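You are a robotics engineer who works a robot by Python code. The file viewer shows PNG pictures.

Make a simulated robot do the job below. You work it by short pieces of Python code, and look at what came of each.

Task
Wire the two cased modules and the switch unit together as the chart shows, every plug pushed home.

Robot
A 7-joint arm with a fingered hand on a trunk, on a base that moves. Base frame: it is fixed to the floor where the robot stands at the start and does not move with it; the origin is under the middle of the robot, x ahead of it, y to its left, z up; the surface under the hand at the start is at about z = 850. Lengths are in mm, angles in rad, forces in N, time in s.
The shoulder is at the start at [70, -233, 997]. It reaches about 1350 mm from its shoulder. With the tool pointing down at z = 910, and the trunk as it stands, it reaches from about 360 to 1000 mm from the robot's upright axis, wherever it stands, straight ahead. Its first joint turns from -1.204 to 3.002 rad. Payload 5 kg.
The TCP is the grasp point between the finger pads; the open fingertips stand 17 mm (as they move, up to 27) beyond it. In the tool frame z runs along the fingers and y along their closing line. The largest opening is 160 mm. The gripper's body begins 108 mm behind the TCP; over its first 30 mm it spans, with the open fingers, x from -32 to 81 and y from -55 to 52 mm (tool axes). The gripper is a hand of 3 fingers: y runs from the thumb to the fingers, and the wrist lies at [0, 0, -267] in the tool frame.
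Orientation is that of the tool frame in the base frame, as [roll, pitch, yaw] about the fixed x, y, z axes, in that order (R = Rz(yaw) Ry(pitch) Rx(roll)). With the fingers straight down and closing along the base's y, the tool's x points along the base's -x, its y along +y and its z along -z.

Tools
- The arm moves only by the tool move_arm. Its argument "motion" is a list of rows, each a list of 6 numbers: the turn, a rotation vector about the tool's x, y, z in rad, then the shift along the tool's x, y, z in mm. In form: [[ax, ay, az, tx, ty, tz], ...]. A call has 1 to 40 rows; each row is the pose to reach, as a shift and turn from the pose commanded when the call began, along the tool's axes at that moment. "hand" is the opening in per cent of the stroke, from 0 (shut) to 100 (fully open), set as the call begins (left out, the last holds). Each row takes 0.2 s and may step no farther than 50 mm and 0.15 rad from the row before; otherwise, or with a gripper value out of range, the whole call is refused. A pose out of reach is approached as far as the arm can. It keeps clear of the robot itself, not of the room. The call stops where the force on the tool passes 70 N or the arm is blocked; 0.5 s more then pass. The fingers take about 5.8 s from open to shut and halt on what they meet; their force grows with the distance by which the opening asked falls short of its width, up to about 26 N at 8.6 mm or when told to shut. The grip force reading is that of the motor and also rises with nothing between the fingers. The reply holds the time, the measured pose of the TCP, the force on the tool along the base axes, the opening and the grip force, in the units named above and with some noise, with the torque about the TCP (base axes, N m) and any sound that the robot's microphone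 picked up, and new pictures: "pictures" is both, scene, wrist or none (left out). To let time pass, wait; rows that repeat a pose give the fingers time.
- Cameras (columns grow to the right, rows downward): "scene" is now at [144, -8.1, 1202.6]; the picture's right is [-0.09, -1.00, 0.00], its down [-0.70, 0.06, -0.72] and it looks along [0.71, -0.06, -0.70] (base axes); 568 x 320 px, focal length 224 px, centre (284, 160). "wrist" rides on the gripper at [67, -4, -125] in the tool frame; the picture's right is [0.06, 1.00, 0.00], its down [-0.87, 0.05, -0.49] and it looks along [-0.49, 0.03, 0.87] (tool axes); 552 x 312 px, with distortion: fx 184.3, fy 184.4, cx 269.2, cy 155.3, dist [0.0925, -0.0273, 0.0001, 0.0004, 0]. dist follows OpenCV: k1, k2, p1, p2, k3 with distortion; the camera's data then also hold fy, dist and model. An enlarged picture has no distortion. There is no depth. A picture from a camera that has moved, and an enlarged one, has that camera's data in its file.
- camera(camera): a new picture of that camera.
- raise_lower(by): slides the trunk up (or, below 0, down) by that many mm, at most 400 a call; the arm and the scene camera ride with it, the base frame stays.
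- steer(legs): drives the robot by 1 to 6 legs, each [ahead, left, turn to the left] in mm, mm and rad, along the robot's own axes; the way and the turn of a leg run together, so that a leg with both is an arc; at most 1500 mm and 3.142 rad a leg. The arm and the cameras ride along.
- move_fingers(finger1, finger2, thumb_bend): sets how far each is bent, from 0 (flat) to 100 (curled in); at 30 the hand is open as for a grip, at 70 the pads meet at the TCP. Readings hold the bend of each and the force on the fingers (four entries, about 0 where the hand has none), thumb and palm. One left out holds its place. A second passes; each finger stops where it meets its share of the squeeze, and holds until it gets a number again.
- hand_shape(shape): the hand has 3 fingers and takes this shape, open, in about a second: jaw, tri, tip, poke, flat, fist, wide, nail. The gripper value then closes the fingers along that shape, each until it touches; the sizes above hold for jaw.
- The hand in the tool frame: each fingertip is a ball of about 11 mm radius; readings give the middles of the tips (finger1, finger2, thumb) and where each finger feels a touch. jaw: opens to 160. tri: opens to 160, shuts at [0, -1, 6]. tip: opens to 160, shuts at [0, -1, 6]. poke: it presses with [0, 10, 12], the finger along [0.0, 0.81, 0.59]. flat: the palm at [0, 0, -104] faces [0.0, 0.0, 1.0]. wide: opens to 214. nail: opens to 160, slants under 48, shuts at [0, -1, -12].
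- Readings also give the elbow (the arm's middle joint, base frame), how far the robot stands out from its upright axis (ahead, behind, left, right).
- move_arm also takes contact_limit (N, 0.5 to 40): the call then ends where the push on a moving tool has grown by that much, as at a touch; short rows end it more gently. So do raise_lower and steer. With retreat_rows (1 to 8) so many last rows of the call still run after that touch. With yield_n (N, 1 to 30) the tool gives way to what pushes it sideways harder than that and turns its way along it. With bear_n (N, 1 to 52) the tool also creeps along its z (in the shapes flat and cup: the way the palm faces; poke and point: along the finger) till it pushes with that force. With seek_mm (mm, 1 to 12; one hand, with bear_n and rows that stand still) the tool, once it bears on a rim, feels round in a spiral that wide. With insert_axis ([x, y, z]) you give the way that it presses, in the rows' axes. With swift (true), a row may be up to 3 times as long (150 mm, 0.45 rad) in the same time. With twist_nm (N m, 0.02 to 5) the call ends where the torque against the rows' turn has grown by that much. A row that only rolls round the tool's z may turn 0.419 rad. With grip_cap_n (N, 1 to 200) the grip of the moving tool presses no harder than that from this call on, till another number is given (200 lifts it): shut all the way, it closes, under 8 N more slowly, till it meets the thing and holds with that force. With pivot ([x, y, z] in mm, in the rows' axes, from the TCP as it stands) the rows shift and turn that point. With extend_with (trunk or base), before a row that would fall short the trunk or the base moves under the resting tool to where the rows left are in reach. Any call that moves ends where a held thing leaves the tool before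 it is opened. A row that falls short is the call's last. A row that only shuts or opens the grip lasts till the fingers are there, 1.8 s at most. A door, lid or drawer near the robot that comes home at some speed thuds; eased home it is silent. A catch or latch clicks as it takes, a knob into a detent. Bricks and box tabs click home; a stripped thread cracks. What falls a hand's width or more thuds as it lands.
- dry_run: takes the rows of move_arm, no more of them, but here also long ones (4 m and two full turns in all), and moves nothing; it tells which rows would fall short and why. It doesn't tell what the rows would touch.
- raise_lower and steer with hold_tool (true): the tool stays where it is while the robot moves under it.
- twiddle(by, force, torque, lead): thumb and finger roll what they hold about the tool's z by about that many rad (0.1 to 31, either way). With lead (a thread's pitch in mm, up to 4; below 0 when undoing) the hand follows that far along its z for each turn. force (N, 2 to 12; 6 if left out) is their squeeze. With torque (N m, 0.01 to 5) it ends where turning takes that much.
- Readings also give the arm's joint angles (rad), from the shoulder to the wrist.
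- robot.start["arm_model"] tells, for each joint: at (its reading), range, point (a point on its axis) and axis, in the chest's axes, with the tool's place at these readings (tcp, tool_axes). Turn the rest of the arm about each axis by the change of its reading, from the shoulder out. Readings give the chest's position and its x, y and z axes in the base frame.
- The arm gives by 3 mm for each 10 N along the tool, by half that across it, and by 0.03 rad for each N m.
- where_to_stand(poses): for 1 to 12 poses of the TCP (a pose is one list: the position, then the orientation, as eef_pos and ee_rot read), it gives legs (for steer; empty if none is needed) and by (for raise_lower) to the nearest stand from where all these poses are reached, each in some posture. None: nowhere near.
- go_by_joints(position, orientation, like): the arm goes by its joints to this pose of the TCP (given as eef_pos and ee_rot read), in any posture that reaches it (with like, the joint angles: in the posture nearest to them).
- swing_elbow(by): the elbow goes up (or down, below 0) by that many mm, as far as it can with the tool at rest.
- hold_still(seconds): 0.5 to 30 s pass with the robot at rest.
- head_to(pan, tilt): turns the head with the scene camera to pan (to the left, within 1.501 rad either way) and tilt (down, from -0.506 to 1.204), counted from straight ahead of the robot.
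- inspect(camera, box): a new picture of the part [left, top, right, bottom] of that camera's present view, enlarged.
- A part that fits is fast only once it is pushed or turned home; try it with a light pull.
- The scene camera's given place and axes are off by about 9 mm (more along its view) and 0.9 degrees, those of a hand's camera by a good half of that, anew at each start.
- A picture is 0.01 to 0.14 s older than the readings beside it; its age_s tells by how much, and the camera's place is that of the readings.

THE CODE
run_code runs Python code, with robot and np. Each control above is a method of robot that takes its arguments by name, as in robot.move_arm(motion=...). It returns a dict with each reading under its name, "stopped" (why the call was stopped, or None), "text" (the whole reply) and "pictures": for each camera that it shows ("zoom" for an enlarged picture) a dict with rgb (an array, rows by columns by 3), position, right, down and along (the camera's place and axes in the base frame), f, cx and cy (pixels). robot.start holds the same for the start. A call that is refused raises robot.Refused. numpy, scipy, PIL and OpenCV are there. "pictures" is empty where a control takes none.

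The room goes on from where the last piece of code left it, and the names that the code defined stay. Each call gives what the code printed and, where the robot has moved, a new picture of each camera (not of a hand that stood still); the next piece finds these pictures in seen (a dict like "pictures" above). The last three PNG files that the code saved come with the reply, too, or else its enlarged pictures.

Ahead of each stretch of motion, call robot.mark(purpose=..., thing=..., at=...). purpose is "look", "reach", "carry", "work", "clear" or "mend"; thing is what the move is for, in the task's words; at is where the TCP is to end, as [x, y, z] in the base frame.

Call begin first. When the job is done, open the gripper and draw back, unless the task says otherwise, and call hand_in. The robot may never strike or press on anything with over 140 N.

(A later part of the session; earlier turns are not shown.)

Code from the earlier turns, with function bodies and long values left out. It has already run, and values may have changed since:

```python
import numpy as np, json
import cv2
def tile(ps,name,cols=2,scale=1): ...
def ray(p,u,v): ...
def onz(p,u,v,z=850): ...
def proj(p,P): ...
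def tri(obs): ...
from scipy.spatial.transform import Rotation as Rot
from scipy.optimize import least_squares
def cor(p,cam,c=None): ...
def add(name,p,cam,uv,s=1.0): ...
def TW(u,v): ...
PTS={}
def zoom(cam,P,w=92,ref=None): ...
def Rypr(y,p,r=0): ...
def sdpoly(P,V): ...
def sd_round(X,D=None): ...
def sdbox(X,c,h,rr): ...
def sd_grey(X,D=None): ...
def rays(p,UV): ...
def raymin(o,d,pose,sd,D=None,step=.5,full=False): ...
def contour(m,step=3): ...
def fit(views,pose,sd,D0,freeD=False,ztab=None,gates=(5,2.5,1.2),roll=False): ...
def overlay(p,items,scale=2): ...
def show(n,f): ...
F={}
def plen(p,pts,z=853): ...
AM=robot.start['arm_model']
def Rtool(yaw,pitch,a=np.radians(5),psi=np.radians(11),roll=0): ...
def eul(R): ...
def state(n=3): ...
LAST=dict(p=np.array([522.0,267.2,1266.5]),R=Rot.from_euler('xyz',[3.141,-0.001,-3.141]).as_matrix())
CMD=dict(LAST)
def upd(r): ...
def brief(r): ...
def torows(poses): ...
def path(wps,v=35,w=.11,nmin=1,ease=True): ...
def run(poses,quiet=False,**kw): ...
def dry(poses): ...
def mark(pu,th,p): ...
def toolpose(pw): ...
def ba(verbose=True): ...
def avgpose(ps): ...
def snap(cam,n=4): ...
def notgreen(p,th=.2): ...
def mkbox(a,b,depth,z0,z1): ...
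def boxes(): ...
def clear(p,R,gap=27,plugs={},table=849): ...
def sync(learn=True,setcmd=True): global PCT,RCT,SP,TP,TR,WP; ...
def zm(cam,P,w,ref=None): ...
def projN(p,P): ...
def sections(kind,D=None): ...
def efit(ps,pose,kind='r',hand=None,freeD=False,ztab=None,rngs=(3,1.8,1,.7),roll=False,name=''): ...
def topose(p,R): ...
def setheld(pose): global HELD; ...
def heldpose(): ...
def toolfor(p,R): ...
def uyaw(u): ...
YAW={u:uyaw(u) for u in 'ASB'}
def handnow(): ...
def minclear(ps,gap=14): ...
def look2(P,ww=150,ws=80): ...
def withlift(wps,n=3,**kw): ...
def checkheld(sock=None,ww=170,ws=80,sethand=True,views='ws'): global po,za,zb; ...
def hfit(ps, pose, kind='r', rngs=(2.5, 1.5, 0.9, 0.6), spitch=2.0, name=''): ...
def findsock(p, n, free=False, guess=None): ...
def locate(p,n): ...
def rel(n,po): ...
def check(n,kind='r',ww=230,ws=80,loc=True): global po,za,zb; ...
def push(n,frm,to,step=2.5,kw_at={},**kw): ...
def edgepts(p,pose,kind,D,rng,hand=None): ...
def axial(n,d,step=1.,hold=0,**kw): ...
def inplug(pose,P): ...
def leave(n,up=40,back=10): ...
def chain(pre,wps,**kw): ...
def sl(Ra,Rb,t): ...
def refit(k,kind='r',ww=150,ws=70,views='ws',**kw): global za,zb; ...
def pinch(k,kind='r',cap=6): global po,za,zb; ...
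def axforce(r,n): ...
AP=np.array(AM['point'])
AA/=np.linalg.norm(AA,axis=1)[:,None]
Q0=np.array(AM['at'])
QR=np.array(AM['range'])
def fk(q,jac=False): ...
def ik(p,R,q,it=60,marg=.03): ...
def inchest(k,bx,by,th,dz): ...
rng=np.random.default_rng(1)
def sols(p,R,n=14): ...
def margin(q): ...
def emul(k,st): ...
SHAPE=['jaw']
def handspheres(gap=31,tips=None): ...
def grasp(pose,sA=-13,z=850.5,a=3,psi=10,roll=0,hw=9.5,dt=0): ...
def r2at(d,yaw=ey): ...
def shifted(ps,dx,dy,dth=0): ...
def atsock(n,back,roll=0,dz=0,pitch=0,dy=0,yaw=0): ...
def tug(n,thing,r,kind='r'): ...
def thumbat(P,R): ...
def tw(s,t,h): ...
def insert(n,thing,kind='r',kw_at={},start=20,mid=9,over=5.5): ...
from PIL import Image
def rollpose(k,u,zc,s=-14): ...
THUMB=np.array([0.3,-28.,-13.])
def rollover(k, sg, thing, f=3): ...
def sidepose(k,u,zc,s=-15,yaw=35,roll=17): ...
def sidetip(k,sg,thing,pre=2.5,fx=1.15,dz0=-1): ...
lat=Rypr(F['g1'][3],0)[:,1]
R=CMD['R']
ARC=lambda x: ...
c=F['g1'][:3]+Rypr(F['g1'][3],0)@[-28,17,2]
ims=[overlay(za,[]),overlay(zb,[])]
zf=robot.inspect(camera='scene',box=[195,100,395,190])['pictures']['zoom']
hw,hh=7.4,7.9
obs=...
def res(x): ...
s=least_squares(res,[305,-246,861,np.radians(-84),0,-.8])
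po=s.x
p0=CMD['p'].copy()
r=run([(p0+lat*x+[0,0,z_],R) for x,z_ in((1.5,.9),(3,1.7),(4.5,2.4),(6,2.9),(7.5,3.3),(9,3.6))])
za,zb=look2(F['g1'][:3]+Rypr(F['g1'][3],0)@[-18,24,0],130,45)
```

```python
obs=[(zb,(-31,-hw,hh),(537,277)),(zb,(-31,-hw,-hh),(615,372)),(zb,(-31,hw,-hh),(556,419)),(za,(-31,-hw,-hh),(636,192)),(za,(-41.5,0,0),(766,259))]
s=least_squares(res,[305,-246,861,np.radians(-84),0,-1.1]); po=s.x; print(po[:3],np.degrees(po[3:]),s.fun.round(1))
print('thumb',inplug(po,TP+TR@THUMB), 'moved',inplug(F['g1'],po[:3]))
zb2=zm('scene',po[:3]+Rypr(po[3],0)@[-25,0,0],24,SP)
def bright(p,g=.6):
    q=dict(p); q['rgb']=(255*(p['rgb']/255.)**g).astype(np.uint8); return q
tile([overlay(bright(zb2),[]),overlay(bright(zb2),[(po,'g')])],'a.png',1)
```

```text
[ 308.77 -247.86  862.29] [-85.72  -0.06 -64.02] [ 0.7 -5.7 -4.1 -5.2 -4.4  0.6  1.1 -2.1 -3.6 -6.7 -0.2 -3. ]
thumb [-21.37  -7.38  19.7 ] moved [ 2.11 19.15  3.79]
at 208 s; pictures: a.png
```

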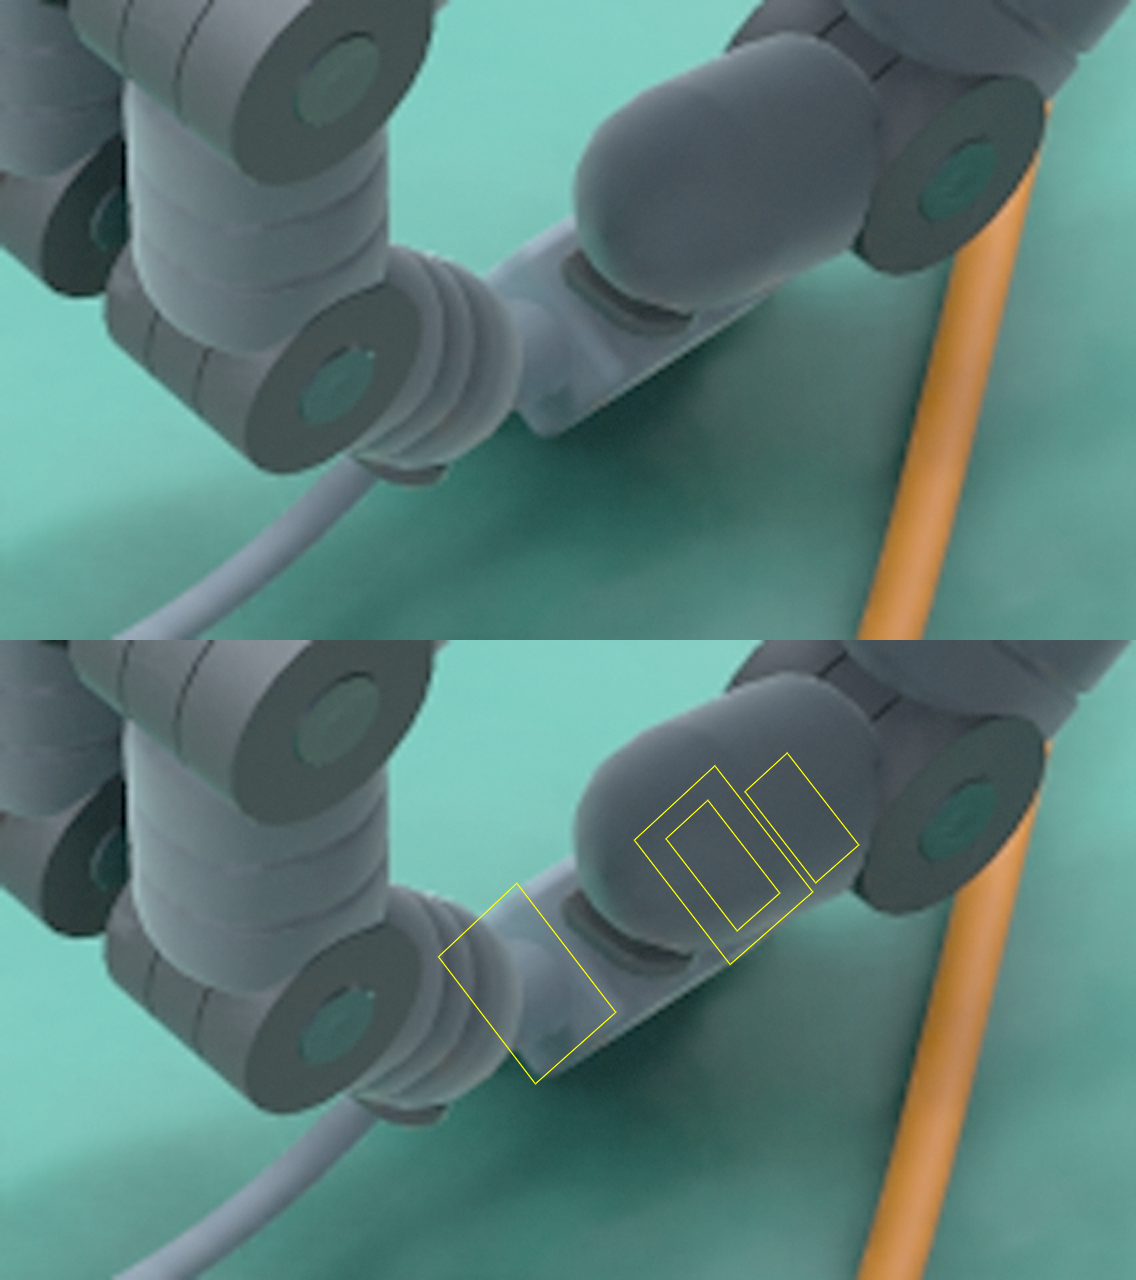

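```python
p0=CMD['p'].copy(); PO=po.copy()
mark('work','grey lead, first plug: press it flat',p0+lat*11+[0,0,-3])
r=run([(p0+lat*x+[0,0,z_],R) for x,z_ in((2,0),(4,-.3),(6,-.8),(8,-1.5),(10,-2.3),(11,-3))]); sync(setcmd=False)
c=po[:3]+Rypr(po[3],0)@[-25,4,0]; i1=overlay(bright(zm('scene',c,28,SP)),[])
r=run([(p0+lat*11+[0,0,z_],R) for z_ in(-1.5,0,1.)]); sync(setcmd=False)
zb=zm('scene',c,28,SP); tile([i1,overlay(bright(zb),[])],'a.png',1)
```

```text
t 209.2 stop: None pos [313.2, -196.9, 872.0] F [-0.3, 0.2, -0.3] T [-0.01, -0.06, 0.01] gap 31.4 grip 0.0
  ff [0.1, 0.0, 0.1, 0.1, 0.4, 0.1] tips [[15.6, 26.1, -11.9], [-15.3, 27.0, -11.3], [-0.4, -27.8, -12.7]] bend [67.0, 67.0, 53.0] q [2.016, 0.595, -2.014, 1.822, -1.171, 0.496, 0.609]
  > joints allow a turn about the tool's z of: [2.443, -3.665]
  meas-cmd [-1.35  0.21  0.59] [ 0.03 -0.02  0.1 ]
tool [ 313.12 -195.95  871.53] -cmd [-1.44  1.16  0.13] [ 0.04 -0.03  0.11]
t 210.1 stop: None pos [311.8, -196.5, 875.0] F [-0.6, -0.5, -1.0] T [0.02, -0.01, 0.03] gap 31.4 grip 0.0
  ff [0.1, 0.1, 0.1, 0.0, 0.1, 0.0] tips [[15.6, 26.1, -11.9], [-15.3, 27.0, -11.3], [-0.4, -27.8, -12.7]] bend [67.0, 67.0, 53.0] q [2.019, 0.597, -2.012, 1.822, -1.175, 0.501, 0.609]
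  > joints allow a turn about the tool's z of: [2.443, -3.665]
  meas-cmd [-2.75  0.61 -0.41] [ 0.14 -0.03  0.1 ]
tool [ 313.38 -195.86  874.98] -cmd [-1.17  1.25 -0.43] [ 0.11 -0.12  0.16]
at 210 s; pictures: scene, wrist, a.png
```

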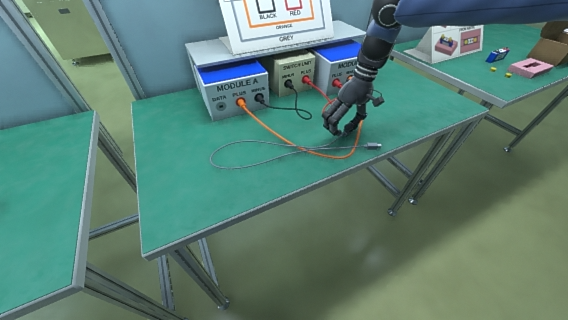

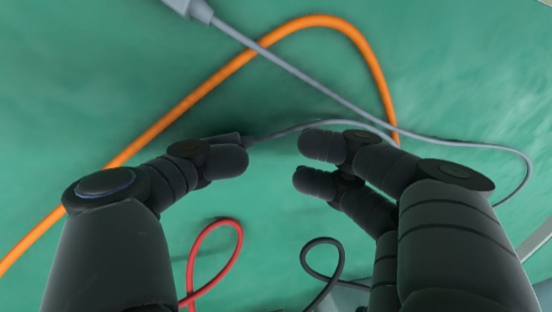

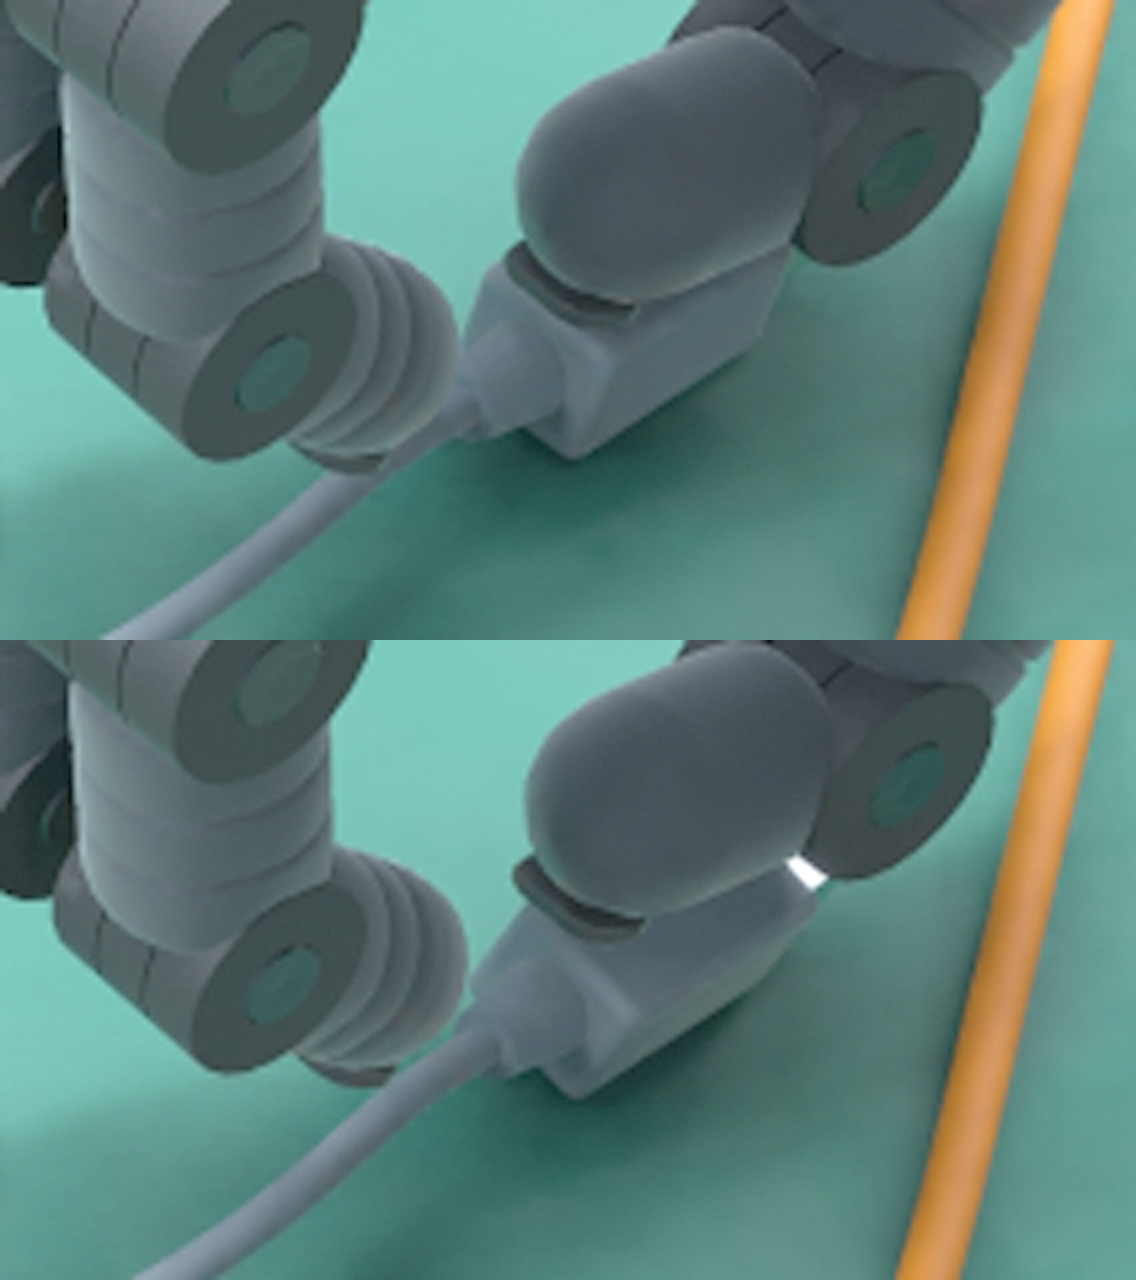

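```python
am=robot.start['arm_model']; print([ (j['range']) for j in am['joints']] if 'joints' in am else am)
def sideR(yaw,roll,beta,psi=10,a=0):
    return Rypr(yaw,0,np.radians(roll))@Rypr(0,np.radians(a))@Rypr(np.radians(psi),0)@Rypr(0,0,np.radians(beta))@np.diag([-1.,1,-1])
pick=(np.array([290,-222,870.]),sideR(F['g1'][3],0,18))
for n,ro,be in(('Ad',-90,18),('Bd',90,-18)):
    Rr=sideR(YAW[n[0]],ro,be); ax=Rypr(YAW[n[0]],0)[:,0]
    print(n,Rr[:,2]); dry([pick,(np.array([480,-100,980.]),sl(pick[1],Rr,.5)),(PTS[n]-ax*70,Rr),(PTS[n]-ax*20,Rr)])
```

```text
{'at': [2.88451, -0.23963, -2.08357, 1.24931, -1.45927, 1.45944, 1.18246], 'range': [[-1.15192, 2.96706], [-0.40143, 2.56563], [-2.56563, 2.56563], [0.03491, 2.51327], [-1.46608, 1.46608], [-2.00713, 2.00713], [-3.00197, 3.00197]], 'point': [[67.4, -145.1, 0.7], [67.4, -233.0, 0.7], [108.6, -193.0, 159.1], [220.7, -67.8, 516.5], [427.3, 303.1, 549.7], [514.0, 267.7, 539.6], [514.3, 267.7, 484.6]], 'axis': [[0.0, -1.0, 0.0002], [0.9678, 0.0, -0.2518], [0.2446, 0.2374, 0.9401], [-0.8727, 0.4765, 0.1067], [0.0985, -0.0422, 0.9942], [0.3782, 0.9257, 0.0018], [0.0044, 0.0002, -1.0]], 'slides': [False, False, False, False, False, False, False], 'tcp': [515.2, 267.7, 272.9], 'tool_axes': [[-1.0, -0.0005, -0.0044], [-0.0005, 1.0, 0.0002], [0.0044, 0.0002, -1.0]]}
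Ad [-0.2  -0.93 -0.3 ]
4 rows; would fall short: row 3, 4 (row 3: the arm would meet the robot's body; short by 188.0 mm and 0.873 rad; no clear posture reaches the last pose from here; it does with the base -318.0 mm ahead and 318.0 to the left; with extend_with the robot looks for a place from which the rows are in reach)
fingertips at the last pose, as now bent (base frame): [[587.0, 102.0, 885.0], [616.0, 97.0, 879.0], [608.0, 83.0, 934.0]]
Bd [ 0.21  0.93 -0.3 ]
4 rows; would fall short: row 3, 4 (row 3: joint 6 at its end (1 is at the shoulder); short by 23.0 mm and 0.052 rad; no clear posture reaches the last pose from here; it does with the base 200.0 mm ahead and 0.0 to the left; with extend_with the robot looks for a place from which the rows are in reach)
fingertips at the last pose, as now bent (base frame): [[461.0, -510.0, 931.0], [490.0, -513.0, 937.0], [481.0, -531.0, 883.0]]
at 210 s; pictures: scene, wrist
```

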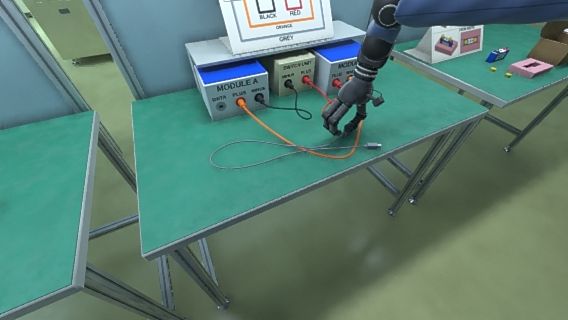

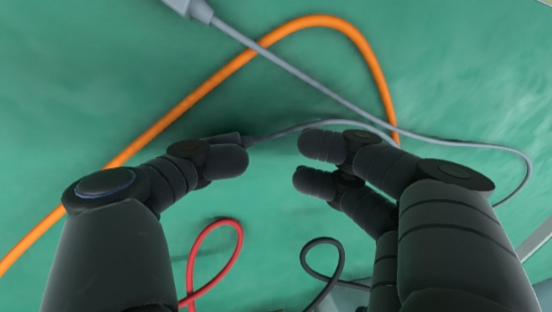

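```python
def pose6(p,R): return [*map(float,p),*map(float,Rot.from_matrix(R).as_euler('xyz'))]
for n,ro,be in(('Ad',-90,18),('Bd',90,-18)):
    for psi,a in((10,0),(10,4),(0,0)):
        Rr=sideR(YAW[n[0]],ro,be,psi,a); ax=Rypr(YAW[n[0]],0)[:,0]
        w=robot.where_to_stand(poses=[pose6(PTS[n]-ax*80,Rr),pose6(PTS[n]-ax*15,Rr)]); print(n,psi,a,Rr[:,2],w['text'])
Rr=sideR(YAW['A'],-90,18,10,4); ax=Rypr(YAW['A'],0)[:,0]
print(robot.where_to_stand(poses=[pose6(*pick),pose6(PTS['Ad']-ax*80,Rr),pose6(PTS['Ad']-ax*15,Rr)])['text'])
sp=cor(SP,'scene')
for uv in[(97,112),(75,272),(0,133),(0,296),(133,103),(143,253),(490,110)]: print(uv,onz(sp,*uv,850))
for uv in[(145,222),(100,140),(222,308),(0,320),(200,320)]: print('floor',uv,onz(sp,*uv,0))
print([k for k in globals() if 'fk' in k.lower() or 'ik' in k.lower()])
```

```text
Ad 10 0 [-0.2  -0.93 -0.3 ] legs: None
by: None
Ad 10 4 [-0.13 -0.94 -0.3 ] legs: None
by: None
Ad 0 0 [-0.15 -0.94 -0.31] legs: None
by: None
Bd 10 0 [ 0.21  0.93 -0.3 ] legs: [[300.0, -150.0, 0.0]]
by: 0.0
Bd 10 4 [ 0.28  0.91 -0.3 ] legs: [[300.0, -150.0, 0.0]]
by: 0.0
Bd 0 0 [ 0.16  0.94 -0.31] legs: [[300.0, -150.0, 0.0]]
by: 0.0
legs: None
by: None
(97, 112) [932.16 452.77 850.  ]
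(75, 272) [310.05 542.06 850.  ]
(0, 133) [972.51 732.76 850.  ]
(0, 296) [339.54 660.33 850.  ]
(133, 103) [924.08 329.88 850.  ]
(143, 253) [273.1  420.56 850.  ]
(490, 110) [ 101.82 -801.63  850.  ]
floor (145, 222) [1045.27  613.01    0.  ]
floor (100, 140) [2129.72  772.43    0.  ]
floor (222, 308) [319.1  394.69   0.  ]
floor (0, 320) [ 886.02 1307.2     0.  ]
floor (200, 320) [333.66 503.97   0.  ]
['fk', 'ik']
at 210 s; pictures: scene, wrist
```

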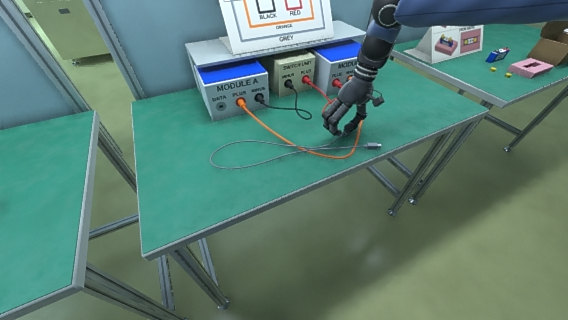

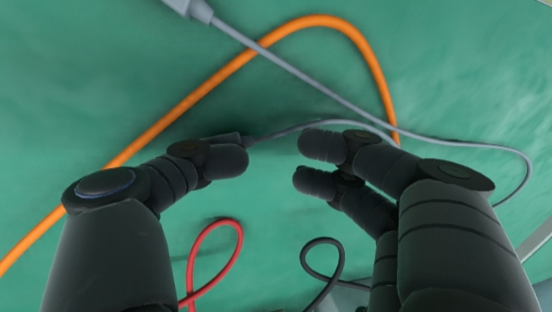

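```python
import time
qnow=np.array(LAST['r']['joint angles'])
def tochest(p,R,bx,by,th,dz=130):
    Rb=Rypr(th,0); return Rb.T@(np.array(p,float)-[bx,by,996.5+dz])-[3.5,0,0],Rb.T@R
def allsols(p,R,n=16):
    S=[]
    for i in range(n):
        q=ik(p,R,np.clip(qnow+rng.normal(size=7)*.9,QR[:,0],QR[:,1]),40)
        if q is not None: S.append(q)
    return sorted(S,key=lambda q:-margin(q))
RA=sideR(YAW['A'],-90,18,10,3); pA=PTS['Ad']-Rypr(YAW['A'],0)[:,0]*25
t0=time.time()
for st in[(-161,371,-.703),(-161,371,0),(-161,371,.5),(-120,550,0),(-120,550,-.4),(-120,700,0),(-120,700,-.4),(-198,820,-.703),(-100,850,-.3)]:
    S=allsols(*tochest(pA,RA,*st))
    print(st,len(S))
    for q in S[:2]:
        pt=fk(q,True)[3]; Rb=Rypr(st[2],0); print('   ',q,round(margin(q),2),'elbow',(Rb@pt[3]+[st[0],st[1],1126]).round(0),'chest',pt[3].round(0))
print(time.time()-t0)
```

```text
(-161, 371, -0.703) 0
(-161, 371, 0) 0
(-161, 371, 0.5) 0
(-120, 550, 0) 0
(-120, 550, -0.4) 0
(-120, 700, 0) 0
(-120, 700, -0.4) 0
(-198, 820, -0.703) 0
(-100, 850, -0.3) 1
    [ 0.86 -0.35  0.42  1.5   1.3   0.06  2.18] 0.05 elbow [356. 653. 806.] chest [ 494.  -53. -320.]
1.5992491245269775
at 210 s; pictures: none, as the robot has not moved
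```

```python
AAn=np.array(AA); APn=np.array(AP); TAX=np.array(AM['tool_axes']).T; TCP0=np.array(AM['tcp'])
def fkN(Q):
    N=len(Q); R=np.tile(np.eye(3),(N,1,1)); t=np.zeros((N,3)); ax=[]; pt=[]
    for i in range(7):
        ax.append(R@AAn[i]); pt.append(R@APn[i]+t)
        Ri=Rot.from_rotvec(AAn[i]*(Q[:,i:i+1]-Q0[i])).as_matrix()
        t=t+np.einsum('nij,nj->ni',R,APn[i]-Ri@APn[i]); R=R@Ri
    p=R@TCP0+t; ax=np.stack(ax,1); pt=np.stack(pt,1)
    J=np.concatenate([np.cross(ax,p[:,None]-pt)/300,ax],2).transpose(0,2,1)
    return p,R@TAX,J,pt
def ikN(p,R,Q,it=45):
    Q=Q.copy()
    for _ in range(it):
        pp,RR,J,pt=fkN(Q); e=np.c_[(p-pp)/300,Rot.from_matrix(R@RR.transpose(0,2,1)).as_rotvec()]
        n=np.linalg.norm(e,axis=1,keepdims=True); e=e*np.minimum(1,.6/(n+1e-9))
        Q+=np.einsum('nji,nj->ni',J,np.linalg.solve(J@J.transpose(0,2,1)+2e-3*np.eye(6),e[...,None])[...,0])
    mid=QR.mean(1); Q=(Q-mid+np.pi)%(2*np.pi)-np.pi+mid
    m=np.minimum(Q-QR[:,0],QR[:,1]-Q).min(1); m[n[:,0]>5e-3]=-9
    o=np.argsort(-m); return Q[o],m[o],pt[o]
def best(p,R,st,N=300,k=1,zmin=980):
    Q,m,pt=ikN(*tochest(p,R,*st),rng.uniform(QR[:,0],QR[:,1],(N,7))); Rb=Rypr(st[2],0); dz=st[3] if len(st)>3 else 130
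    W=pt@Rb.T+[st[0],st[1],996.5+dz]; ok=(W[:,3,2]>zmin)&(Q[:,2]<0)
    for q,mm,w in list(zip(Q[ok],m[ok],W[ok]))[:k]: print(st,q,round(mm,2),'elbow',w[3].round(0),'j5',w[4].round(0))
t0=time.time()
for st in[(-161,371,-.703),(-161,371,-.35),(-161,371,0),(-120,550,0),(-120,550,-.4),(-120,550,-.7),(-120,700,0),(-120,700,-.4),(-120,700,-.7),(-120,700,-1),(-198,820,-.703),(-80,820,-.7),(-80,820,-1),(-50,950,-1),(-50,950,-.6)]: best(pA,RA,st)
print(time.time()-t0)
```

```text
(-161, 371, -0.703) [ 1.8  -0.87 -2.56  0.71 -1.93  0.14  0.48] -0.47 elbow [ 289.  263. 1176.] j5 [ 642.  426. 1003.]
(-161, 371, -0.35) [ 1.98 -0.58 -2.73  1.21 -1.76  0.46  0.75] -0.29 elbow [ 343.  281. 1280.] j5 [616. 425. 986.]
(-161, 371, 0) [ 2.03 -0.22 -2.8   1.53 -1.69  0.49  0.99] -0.24 elbow [ 410.  274. 1340.] j5 [608. 422. 993.]
(-120, 550, 0) [ 2.07  0.09 -2.8   1.74 -1.67  0.22  1.09] -0.24 elbow [ 455.  280. 1368.] j5 [ 630.  423. 1007.]
(-120, 550, -0.4) [ 2.05 -0.39 -2.75  1.45 -1.59  0.3   0.89] -0.19 elbow [ 375.  337. 1332.] j5 [625. 426. 999.]
(-120, 550, -0.7) [ 2.   -0.66 -2.63  1.17 -1.66  0.23  0.69] -0.26 elbow [ 324.  339. 1278.] j5 [634. 427. 999.]
(-120, 700, 0) [ 2.09  0.29 -2.9   1.71 -1.62  0.01  1.  ] -0.33 elbow [ 434.  316. 1366.] j5 [ 648.  421. 1013.]
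(-120, 700, -0.4) [ 2.   -0.17 -2.76  1.42 -1.58  0.08  0.81] -0.19 elbow [ 368.  357. 1327.] j5 [ 644.  424. 1009.]
(-120, 700, -0.7) [ 1.94 -0.48 -2.68  1.14 -1.58  0.07  0.63] -0.12 elbow [ 316.  384. 1276.] j5 [ 645.  424. 1009.]
(-120, 700, -1) [ 1.29 -0.24 -1.5   1.16  0.09 -2.09 -1.69] -0.09 elbow [142. 174. 982.] j5 [549. 301. 975.]
(-198, 820, -0.703) [ 1.3   0.05 -1.35  1.02 -0.03 -1.95 -1.63] 0.06 elbow [123. 251. 986.] j5 [544. 312. 984.]
(-80, 820, -0.7) [ 1.31  0.29 -1.49  1.42  0.23 -2.12 -1.79] -0.12 elbow [148. 161. 990.] j5 [549. 301. 967.]
(-80, 820, -1) [ 1.29 -0.1  -1.46  1.19  0.07 -1.98 -1.71] 0.03 elbow [126. 236. 981.] j5 [545. 312. 977.]
(-50, 950, -1) [ 1.3  -0.   -1.41  1.1   0.02 -1.8  -1.71] 0.21 elbow [117. 331. 985.] j5 [543. 328. 981.]
(-50, 950, -0.6) [ 1.26  0.54 -1.38  1.43  0.18 -1.98 -1.81] 0.03 elbow [126. 237. 983.] j5 [545. 314. 969.]
1.5410993099212646
at 210 s; pictures: none, as the robot has not moved
```

```python
mark('look','floor to the left, for the stand at A DATA',CMD['p'])
r=robot.head_to(pan=1.5,tilt=0.95); upd(r); hp_=cor(r['pictures']['scene'],'scene')
im=overlay(hp_,[])
for (cx,cy) in[(-100,950),(-161,371)]:
    for zz_,col in((0,(255,0,0)),):
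        Pw=[np.array([cx+280*np.cos(t),cy+280*np.sin(t),zz_]) for t in np.linspace(0,2*np.pi,60)]
        q=np.array([proj(hp_,P_) for P_ in Pw])*2; cv2.polylines(im,[q.astype(np.int32)],True,col,1)
for x in range(-800,1001,400):
    for y in range(400,2001,400):
        q=np.array(proj(hp_,np.array([x,y,0.])))*2
        if 0<q[0]<1136 and 0<q[1]<640: cv2.circle(im,tuple(q.astype(int)),2,(255,255,0),-1); cv2.putText(im,f'{x},{y}',tuple(q.astype(int)+3),0,.35,(255,255,0))
Image.fromarray(im).save('a.png')
```

```text
at 212 s; pictures: scene, wrist, a.png
```

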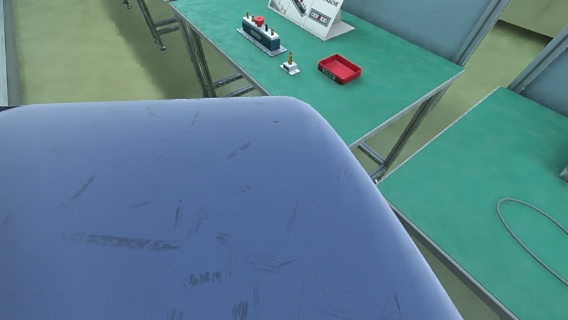

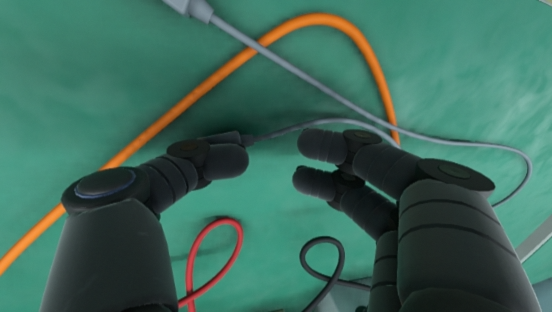

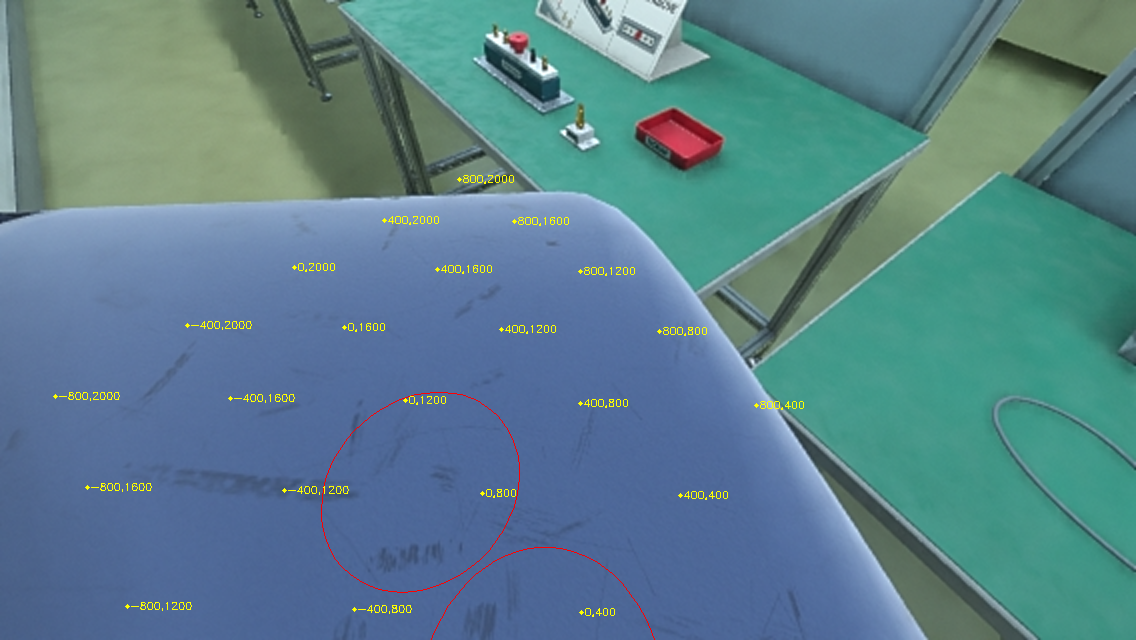

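```python
mark('look','grey lead, first plug',CMD['p']); r=robot.head_to(pan=0.0,tilt=0.75); upd(r)
F['g1']=np.array([296.8,-248.7,858.5,np.radians(-85.5),0,0])
p0=CMD['p'].copy(); R=CMD['R']
hR=sideR(F['g1'][3],0,18,10,0); hc=F['g1'][:3]+Rypr(F['g1'][3],0)@[-25,0,0]; hc[2]=893
hp=hc-hR@[0,14,6]
pre=[(p0-lat*x+[0,0,z_],R) for x,z_ in((3,.5),(8,.5),(14,0),(21,0))]
ps=chain(pre,[(p0-lat*27+[0,-4,12],sl(R,hR,.2)),(hp+[0,2,3],sl(R,hR,.8)),(hp,hR)],v=20,w=.12); print(len(ps),hp); dry(ps)
mark('mend','grey lead, first plug: let it roll back, take it as it lies',hp)
r=run(ps)
mark('reach','grey lead, first plug',hp)
r=robot.move_fingers(finger1=55,finger2=55,thumb_bend=76); upd(r); brief(r); sync()
za,zb=look2(hc-[0,0,10],260,90); tile([overlay(za,[(F['g1'],'g')]),overlay(zb,[(F['g1'],'g')])],'a.png',1)
```

```text
17 [ 280.15 -227.58  894.38]
17 rows; every row is in reach
fingertips at the last pose, as now bent (base frame): [[295.0, -207.0, 914.0], [304.0, -236.0, 914.0], [249.0, -234.0, 899.0]]
t 217.9 stop: None pos [277.5, -226.4, 894.9] F [-0.2, -0.3, 0.0] T [-0.01, -0.02, 0.01] gap 31.4 grip 0.0
  ff [0.1, 0.1, 0.1, 0.1, 0.0, 0.1] tips [[15.6, 26.1, -11.9], [-15.3, 27.0, -11.3], [-0.4, -27.8, -12.7]] bend [67.0, 67.0, 53.0] q [1.988, 0.833, -1.878, 2.066, -1.138, 0.15, 1.881]
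  > joints allow a turn about the tool's z of: [1.047, -4.887]
  meas-cmd [-2.65  1.18  0.52] [-0.05 -0.27 -0.16]
t 219.2 stop: None pos [277.4, -226.4, 895.0] F [-0.4, 0.2, -0.1] T [-0.01, -0.01, 0.01] gap 15.2 grip 0.2
  ff [0.0, 0.0, 0.1, 0.0, 0.0, 0.1] tips [[14.6, 29.9, -1.2], [-14.8, 30.1, -1.5], [-0.3, 7.4, -12.4]] bend [62.0, 62.0, 77.0] q [1.988, 0.833, -1.878, 2.066, -1.138, 0.152, 1.88]
  > mean force: [-0.03, -0.18, -0.03]
  meas-cmd [-2.75  1.18  0.62] [ 0.02 -0.32 -0.11]
tool [ 278.1  -226.02  895.05] -cmd [-2.06  1.55  0.67] [ 0.03 -0.15 -0.09]
at 219 s; pictures: scene, wrist, a.png
```

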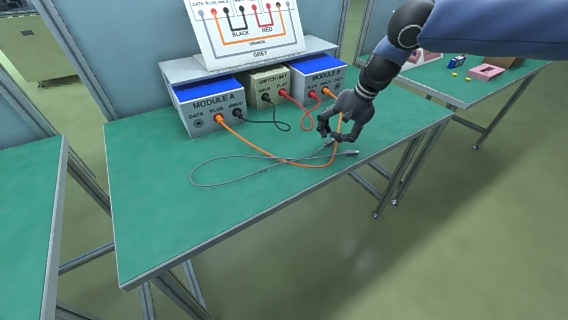

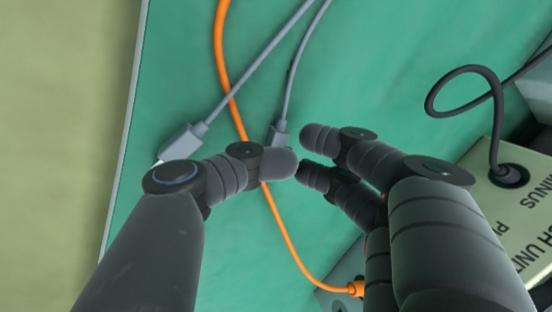

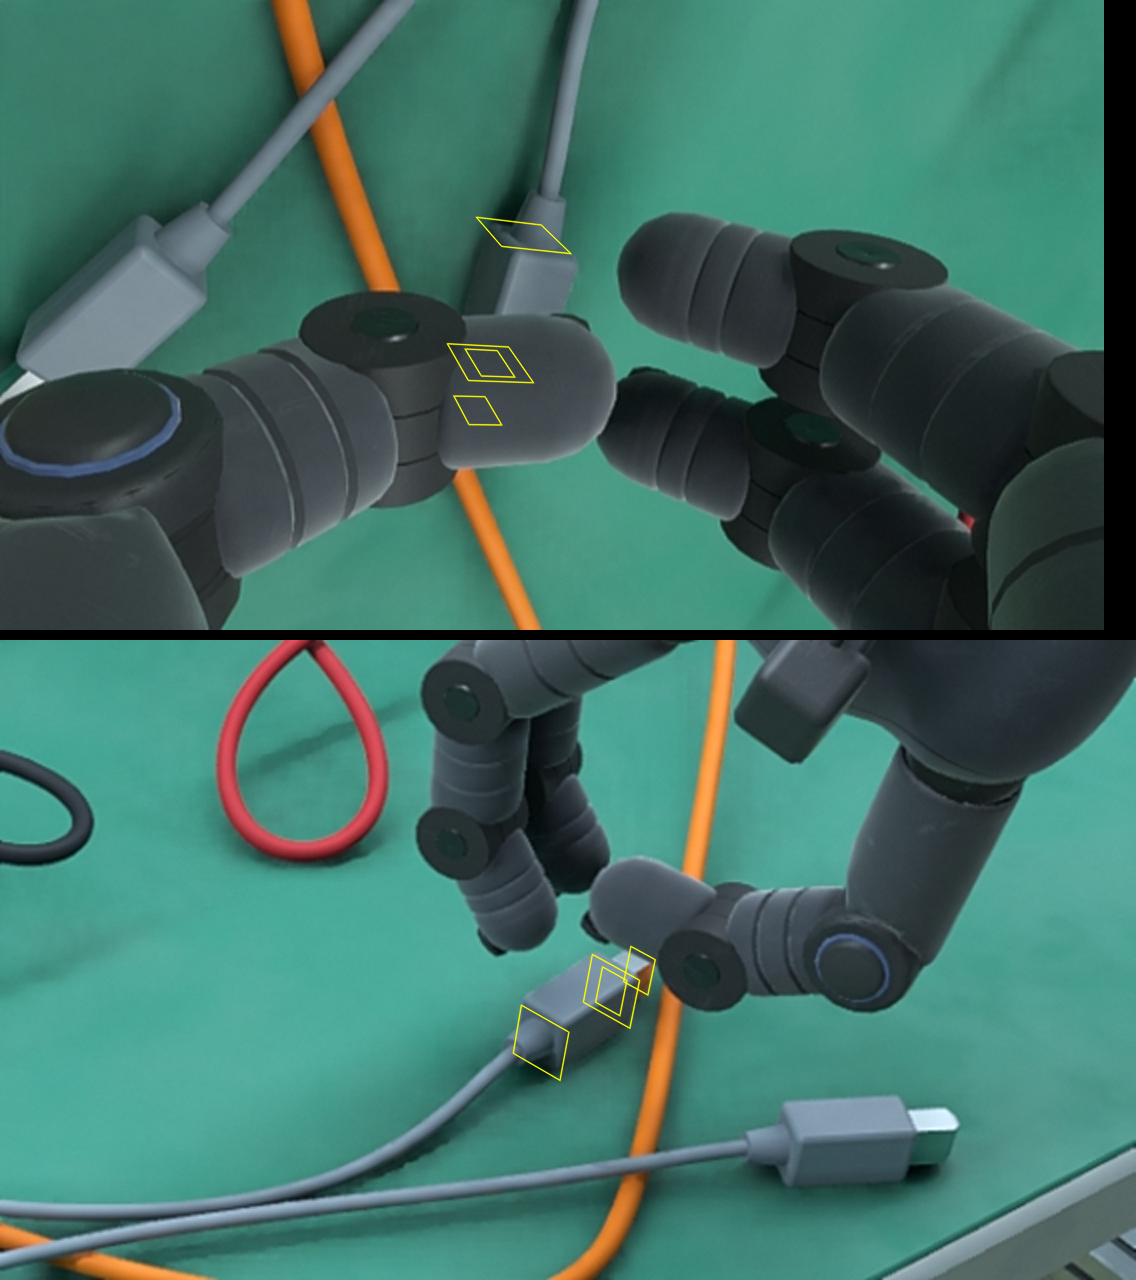

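```python
r=robot.camera(camera='wrist'); print(r['text'][:600])
if 'fingertips' not in r:
    r=robot.hold_still(seconds=0.5); upd(r); brief(r)
sync()
za,zb=look2(hc+[0,0,10],260,90); tile([overlay(za,[]),overlay(zb,[])],'a.png',1)
```

```text
taken
t 219.7 stop: None pos [277.4, -226.4, 895.0] F [0.1, -0.1, 0.1] T [0.0, -0.03, -0.01] gap 21.6 grip 0.0
  ff [0.1, 0.0, 0.0, 0.1, 0.0, 0.1] tips [[15.1, 36.8, 3.7], [-14.9, 36.0, 4.6], [0.3, 6.9, -12.0]] bend [58.0, 58.0, 78.0] q [1.988, 0.833, -1.878, 2.066, -1.138, 0.152, 1.88]
  > mean force: [-0.14, 0.62, 0.45]
  meas-cmd [-0.7  -0.38 -0.05] [-0.01 -0.16 -0.02]
tool [ 278.07 -226.04  895.07] -cmd [-0.03 -0.02  0.02] [-0. -0.  0.]
at 220 s; pictures: scene, wrist, a.png
```

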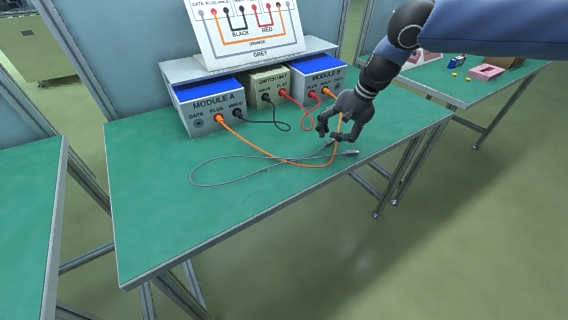

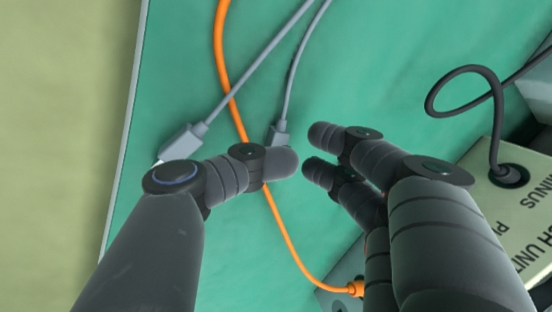

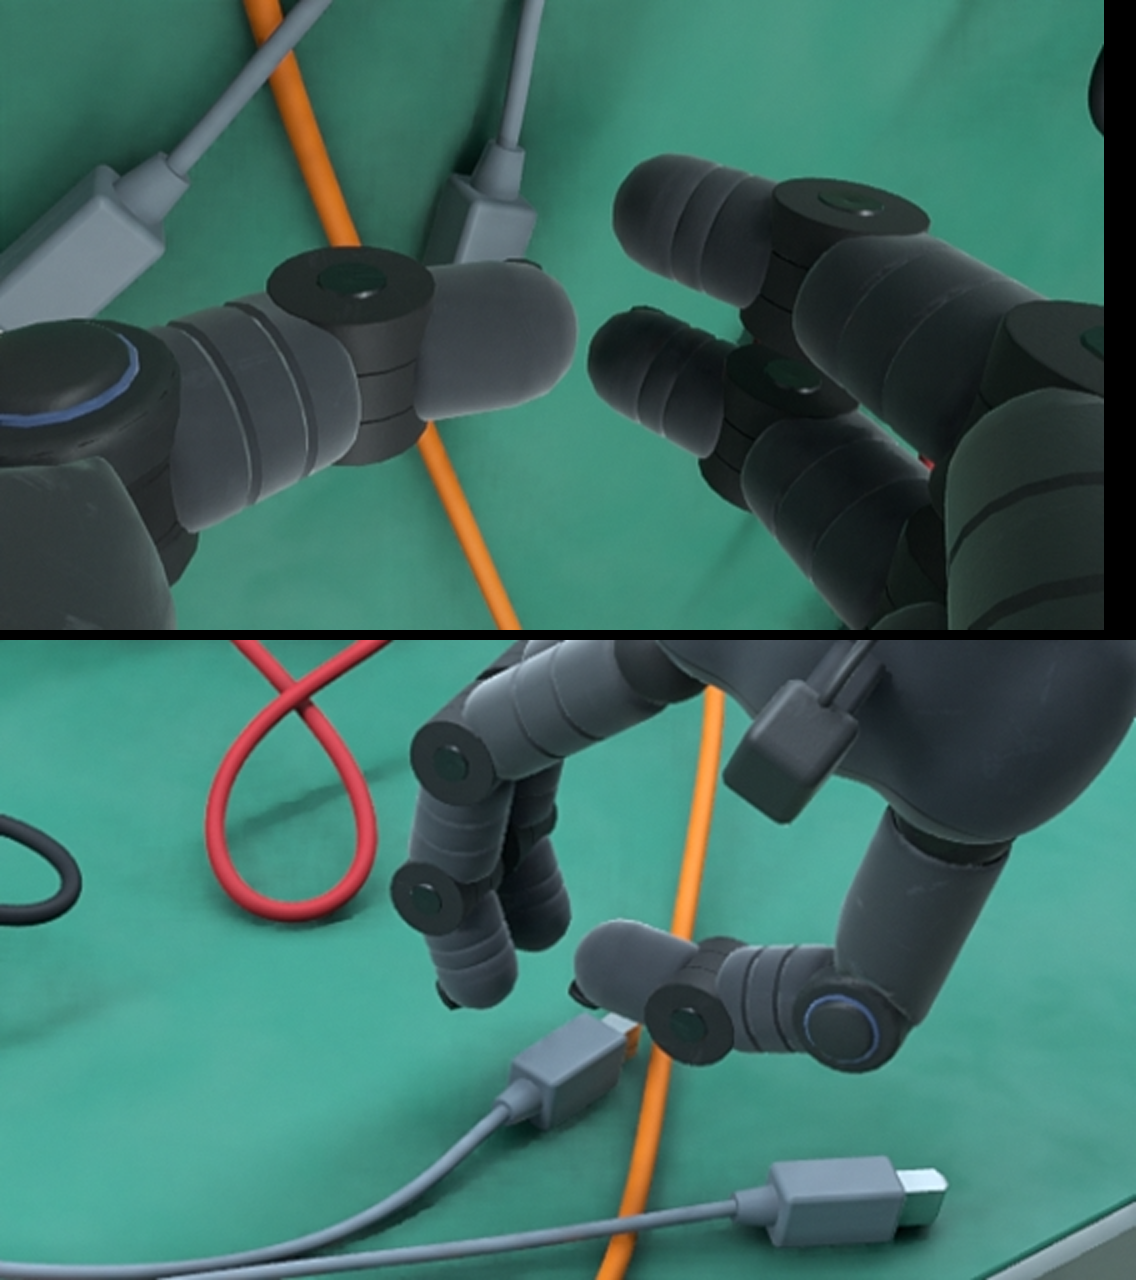

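```python
def intool(pa,uva,pb,uvb):
    o1,d1=ray(pa,uva[0]/2,uva[1]/2); o2,d2=ray(pb,uvb[0]/2,uvb[1]/2)
    t=np.linalg.lstsq(np.c_[d1,-d2],o2-o1,rcond=None)[0]; a=o1+d1*t[0]; b=o2+d2*t[1]
    return TR.T@((a+b)/2-TP),np.linalg.norm(a-b).round(1)
for nm,ua,ub in[('t j1',(351,280),(688,1024-640)),('t j2',(40,372),(843,1027-640)),('f1 j1',(851,203),(423,899-640)),('f1 j2',(1135,345),(450,762-640))]: print(nm,intool(za,ua,zb,ub))
mark('reach','grey lead, first plug',CMD['p'])
r=robot.move_fingers(finger1=55,finger2=55,thumb_bend=71); upd(r); brief(r); sync()
za,zb=look2(hc+[0,0,10],330,90); tile([overlay(za,[]),overlay(zb,[])],'a.png',1)
```

```text
t j1 (array([ 12.01, -16.62, -19.95]), np.float64(1.2))
t j2 (array([ 13.81, -47.41, -48.33]), np.float64(0.8))
f1 j1 (array([ 26.41,  54.06, -15.23]), np.float64(0.5))
f1 j2 (array([ 28.31,  64.03, -55.75]), np.float64(1.2))
t 220.6 stop: None pos [277.4, -226.4, 895.0] F [0.0, 0.6, -1.2] T [-0.01, -0.01, 0.0] gap 37.5 grip 0.1
  ff [0.0, 0.0, 0.1, 0.1, 0.0, 0.0] tips [[15.2, 40.6, 5.7], [-14.3, 39.9, 6.3], [0.1, -9.7, 3.9]] bend [55.0, 55.0, 71.0] q [1.988, 0.833, -1.878, 2.066, -1.138, 0.152, 1.88]
  > mean force: [0.01, -0.2, 0.15]
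  meas-cmd [-0.67 -0.36 -0.07] [-0.01 -0.16 -0.02]
tool [ 278.06 -226.13  895.08] -cmd [-0.01 -0.1   0.01] [ 0. -0. -0.]
at 221 s; pictures: scene, wrist, a.png
```

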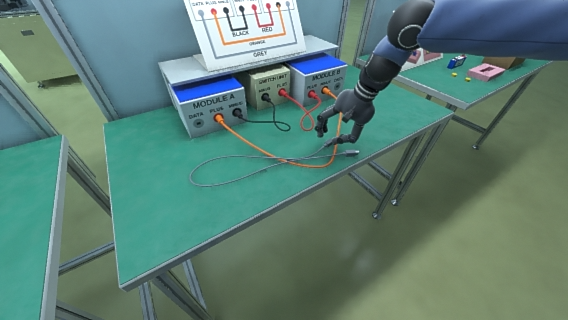

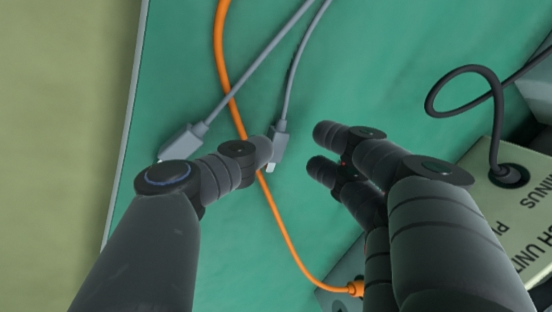

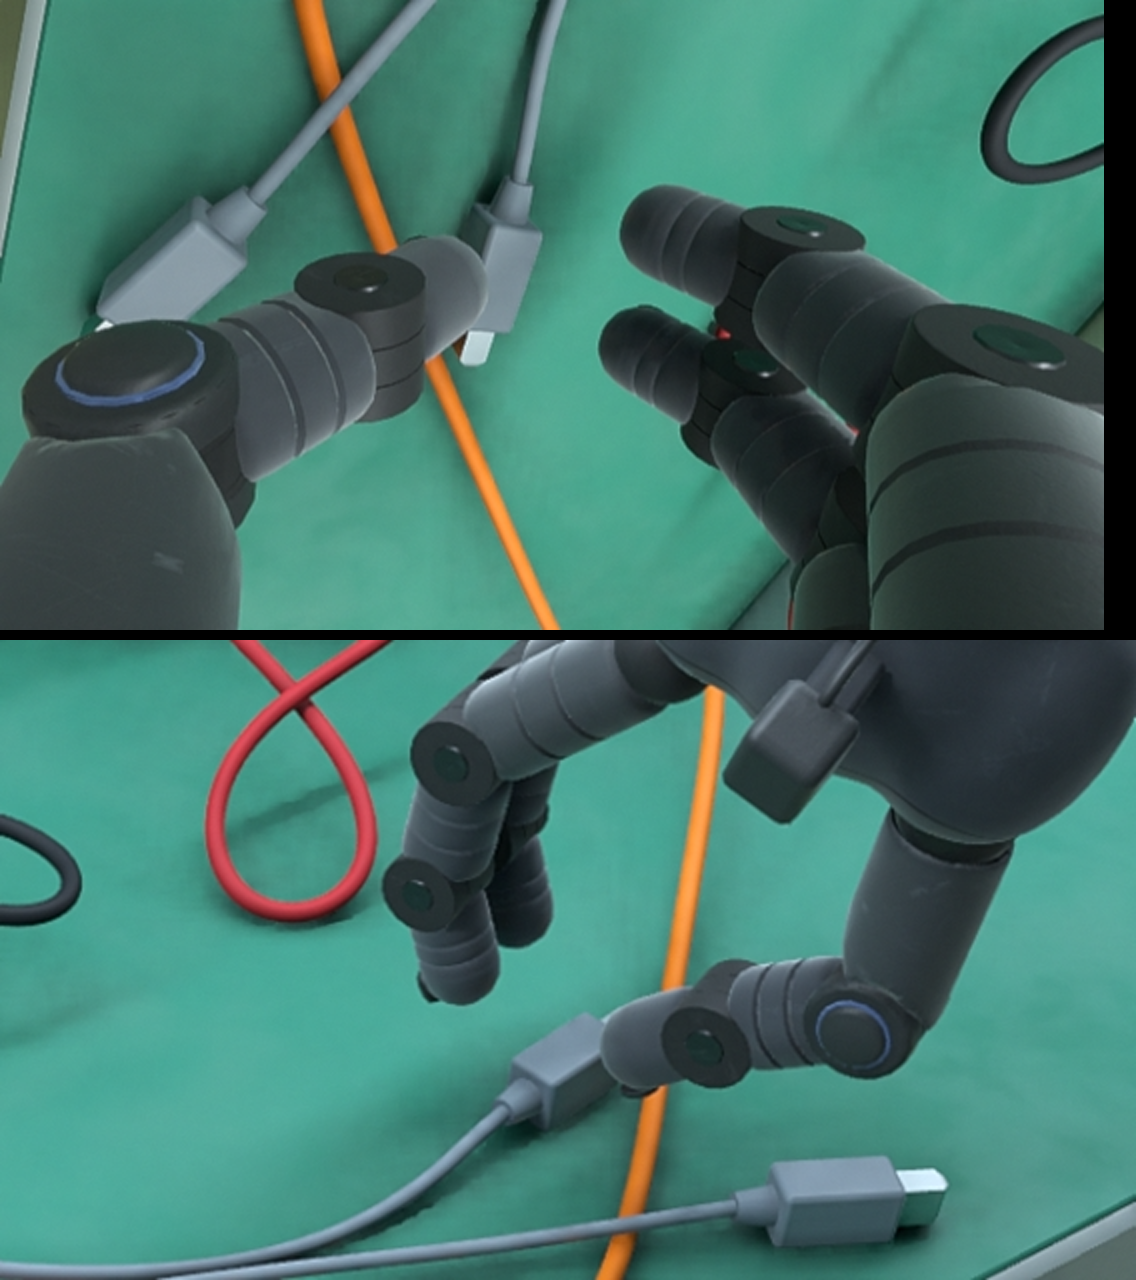

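```python
for nm,ua,ub in[('t j1',(360,279),(704,1046-640)),('t j2',(130,368),(853,1036-640)),('f1 j1',(802,225),(417,896-640)),('f1 j2',(1018,348),(451,763-640))]: print(nm,intool(za,ua,zb,ub))
_hs_old=handspheres
def handspheres(gap=31,tips=None):
    if SHAPE[0]!='free': return _hs_old(gap,tips)
    tips=TIPS if tips is None else tips; S=[]
    def cap(a,b,r1,r2,n,tag):
        for t in np.linspace(0,1,n): S.append((*(np.array(a,float)*(1-t)+np.array(b,float)*t),r1*(1-t)+r2*t,tag))
    for k,(x,sg) in enumerate(((15,1),(-15,1),(0,-1))):
        t=np.array(tips[k],float); y=sg*t[1]
        if k<2:
            if y>=11: j1=[x,y+17.5,t[2]-19.5]; j2=[x,56.3+.47*(y-23.7),-51-.28*(y-23.7)]
            else: u=(11-y)/19; j1=[x,28.5-10*u,-13.5-3*u]; j2=[x,50.3-5*u,-48]
        else:
            if y>=12: j1=[0,-y-12.5,-17.5]; j2=[0,-53-.55*(y-12),-49.8]
            else: u=(12-y)/19; j1=[0,-24.5+8*u,-17.5-2.5*u]; j2=[0,-53+5.6*u,-49]
        cap(t,j1,11.2,11.5,6,k); cap(j1,j2,11.5,11.5,9,k); cap(j2,[x*1.1,sg*37,-108],13 if k<2 else 14,15 if k<2 else 17,7,k)
        d=t-np.array(j1); ang=np.arctan2(d[2],-sg*d[1])+np.radians(38)
        for dx in(-6,6): S.append((*(t+[dx,-sg*13.4*np.cos(ang),13.4*np.sin(ang)]),.5,k))
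    for z in(-135,-145): cap([0,-25,z],[0,25,z],33,33,4,3)
    cap([0,0,-175],[0,0,-300],40,55,6,3); cap([30,-4,-135],[70,-4,-135],12,20,4,4)
    return np.array(S)
SHAPE[0]='free'
F['g1'][0]+=2; refit('g1','g',ww=130,ws=55)
r=robot.move_fingers(finger1=52,finger2=52,thumb_bend=73); upd(r); brief(r)
```

```text
t j1 (array([ 11.88, -23.1 , -17.05]), np.float64(0.9))
t j2 (array([ 11.57, -50.76, -46.52]), np.float64(0.2))
f1 j1 (array([ 26.8 ,  55.78, -15.15]), np.float64(0.6))
f1 j2 (array([ 27.59,  64.08, -55.68]), np.float64(0.1))
g1 [ 298.58 -250.49  857.92] [-87.33  -0.75  -0.44] [31.5  7.9  8.4 13.   4.1  6.2 10. ] 0.49 [128, 141]
t 221.5 stop: None pos [277.4, -226.4, 895.0] F [0.1, 0.3, 0.0] T [-0.02, 0.01, 0.01] gap 39.2 grip 0.1
  ff [0.0, 0.0, 0.0, 0.0, 0.1, 0.0] tips [[15.2, 45.5, 6.0], [-14.9, 45.8, 5.9], [-0.3, -5.5, 1.6]] bend [52.0, 52.0, 73.0] q [1.988, 0.833, -1.878, 2.066, -1.138, 0.152, 1.88]
  > mean force: [0.14, 0.38, -0.19]
  meas-cmd [-0.66 -0.27 -0.08] [-0.01 -0.16 -0.02]
at 222 s; pictures: scene, wrist, a.png
```

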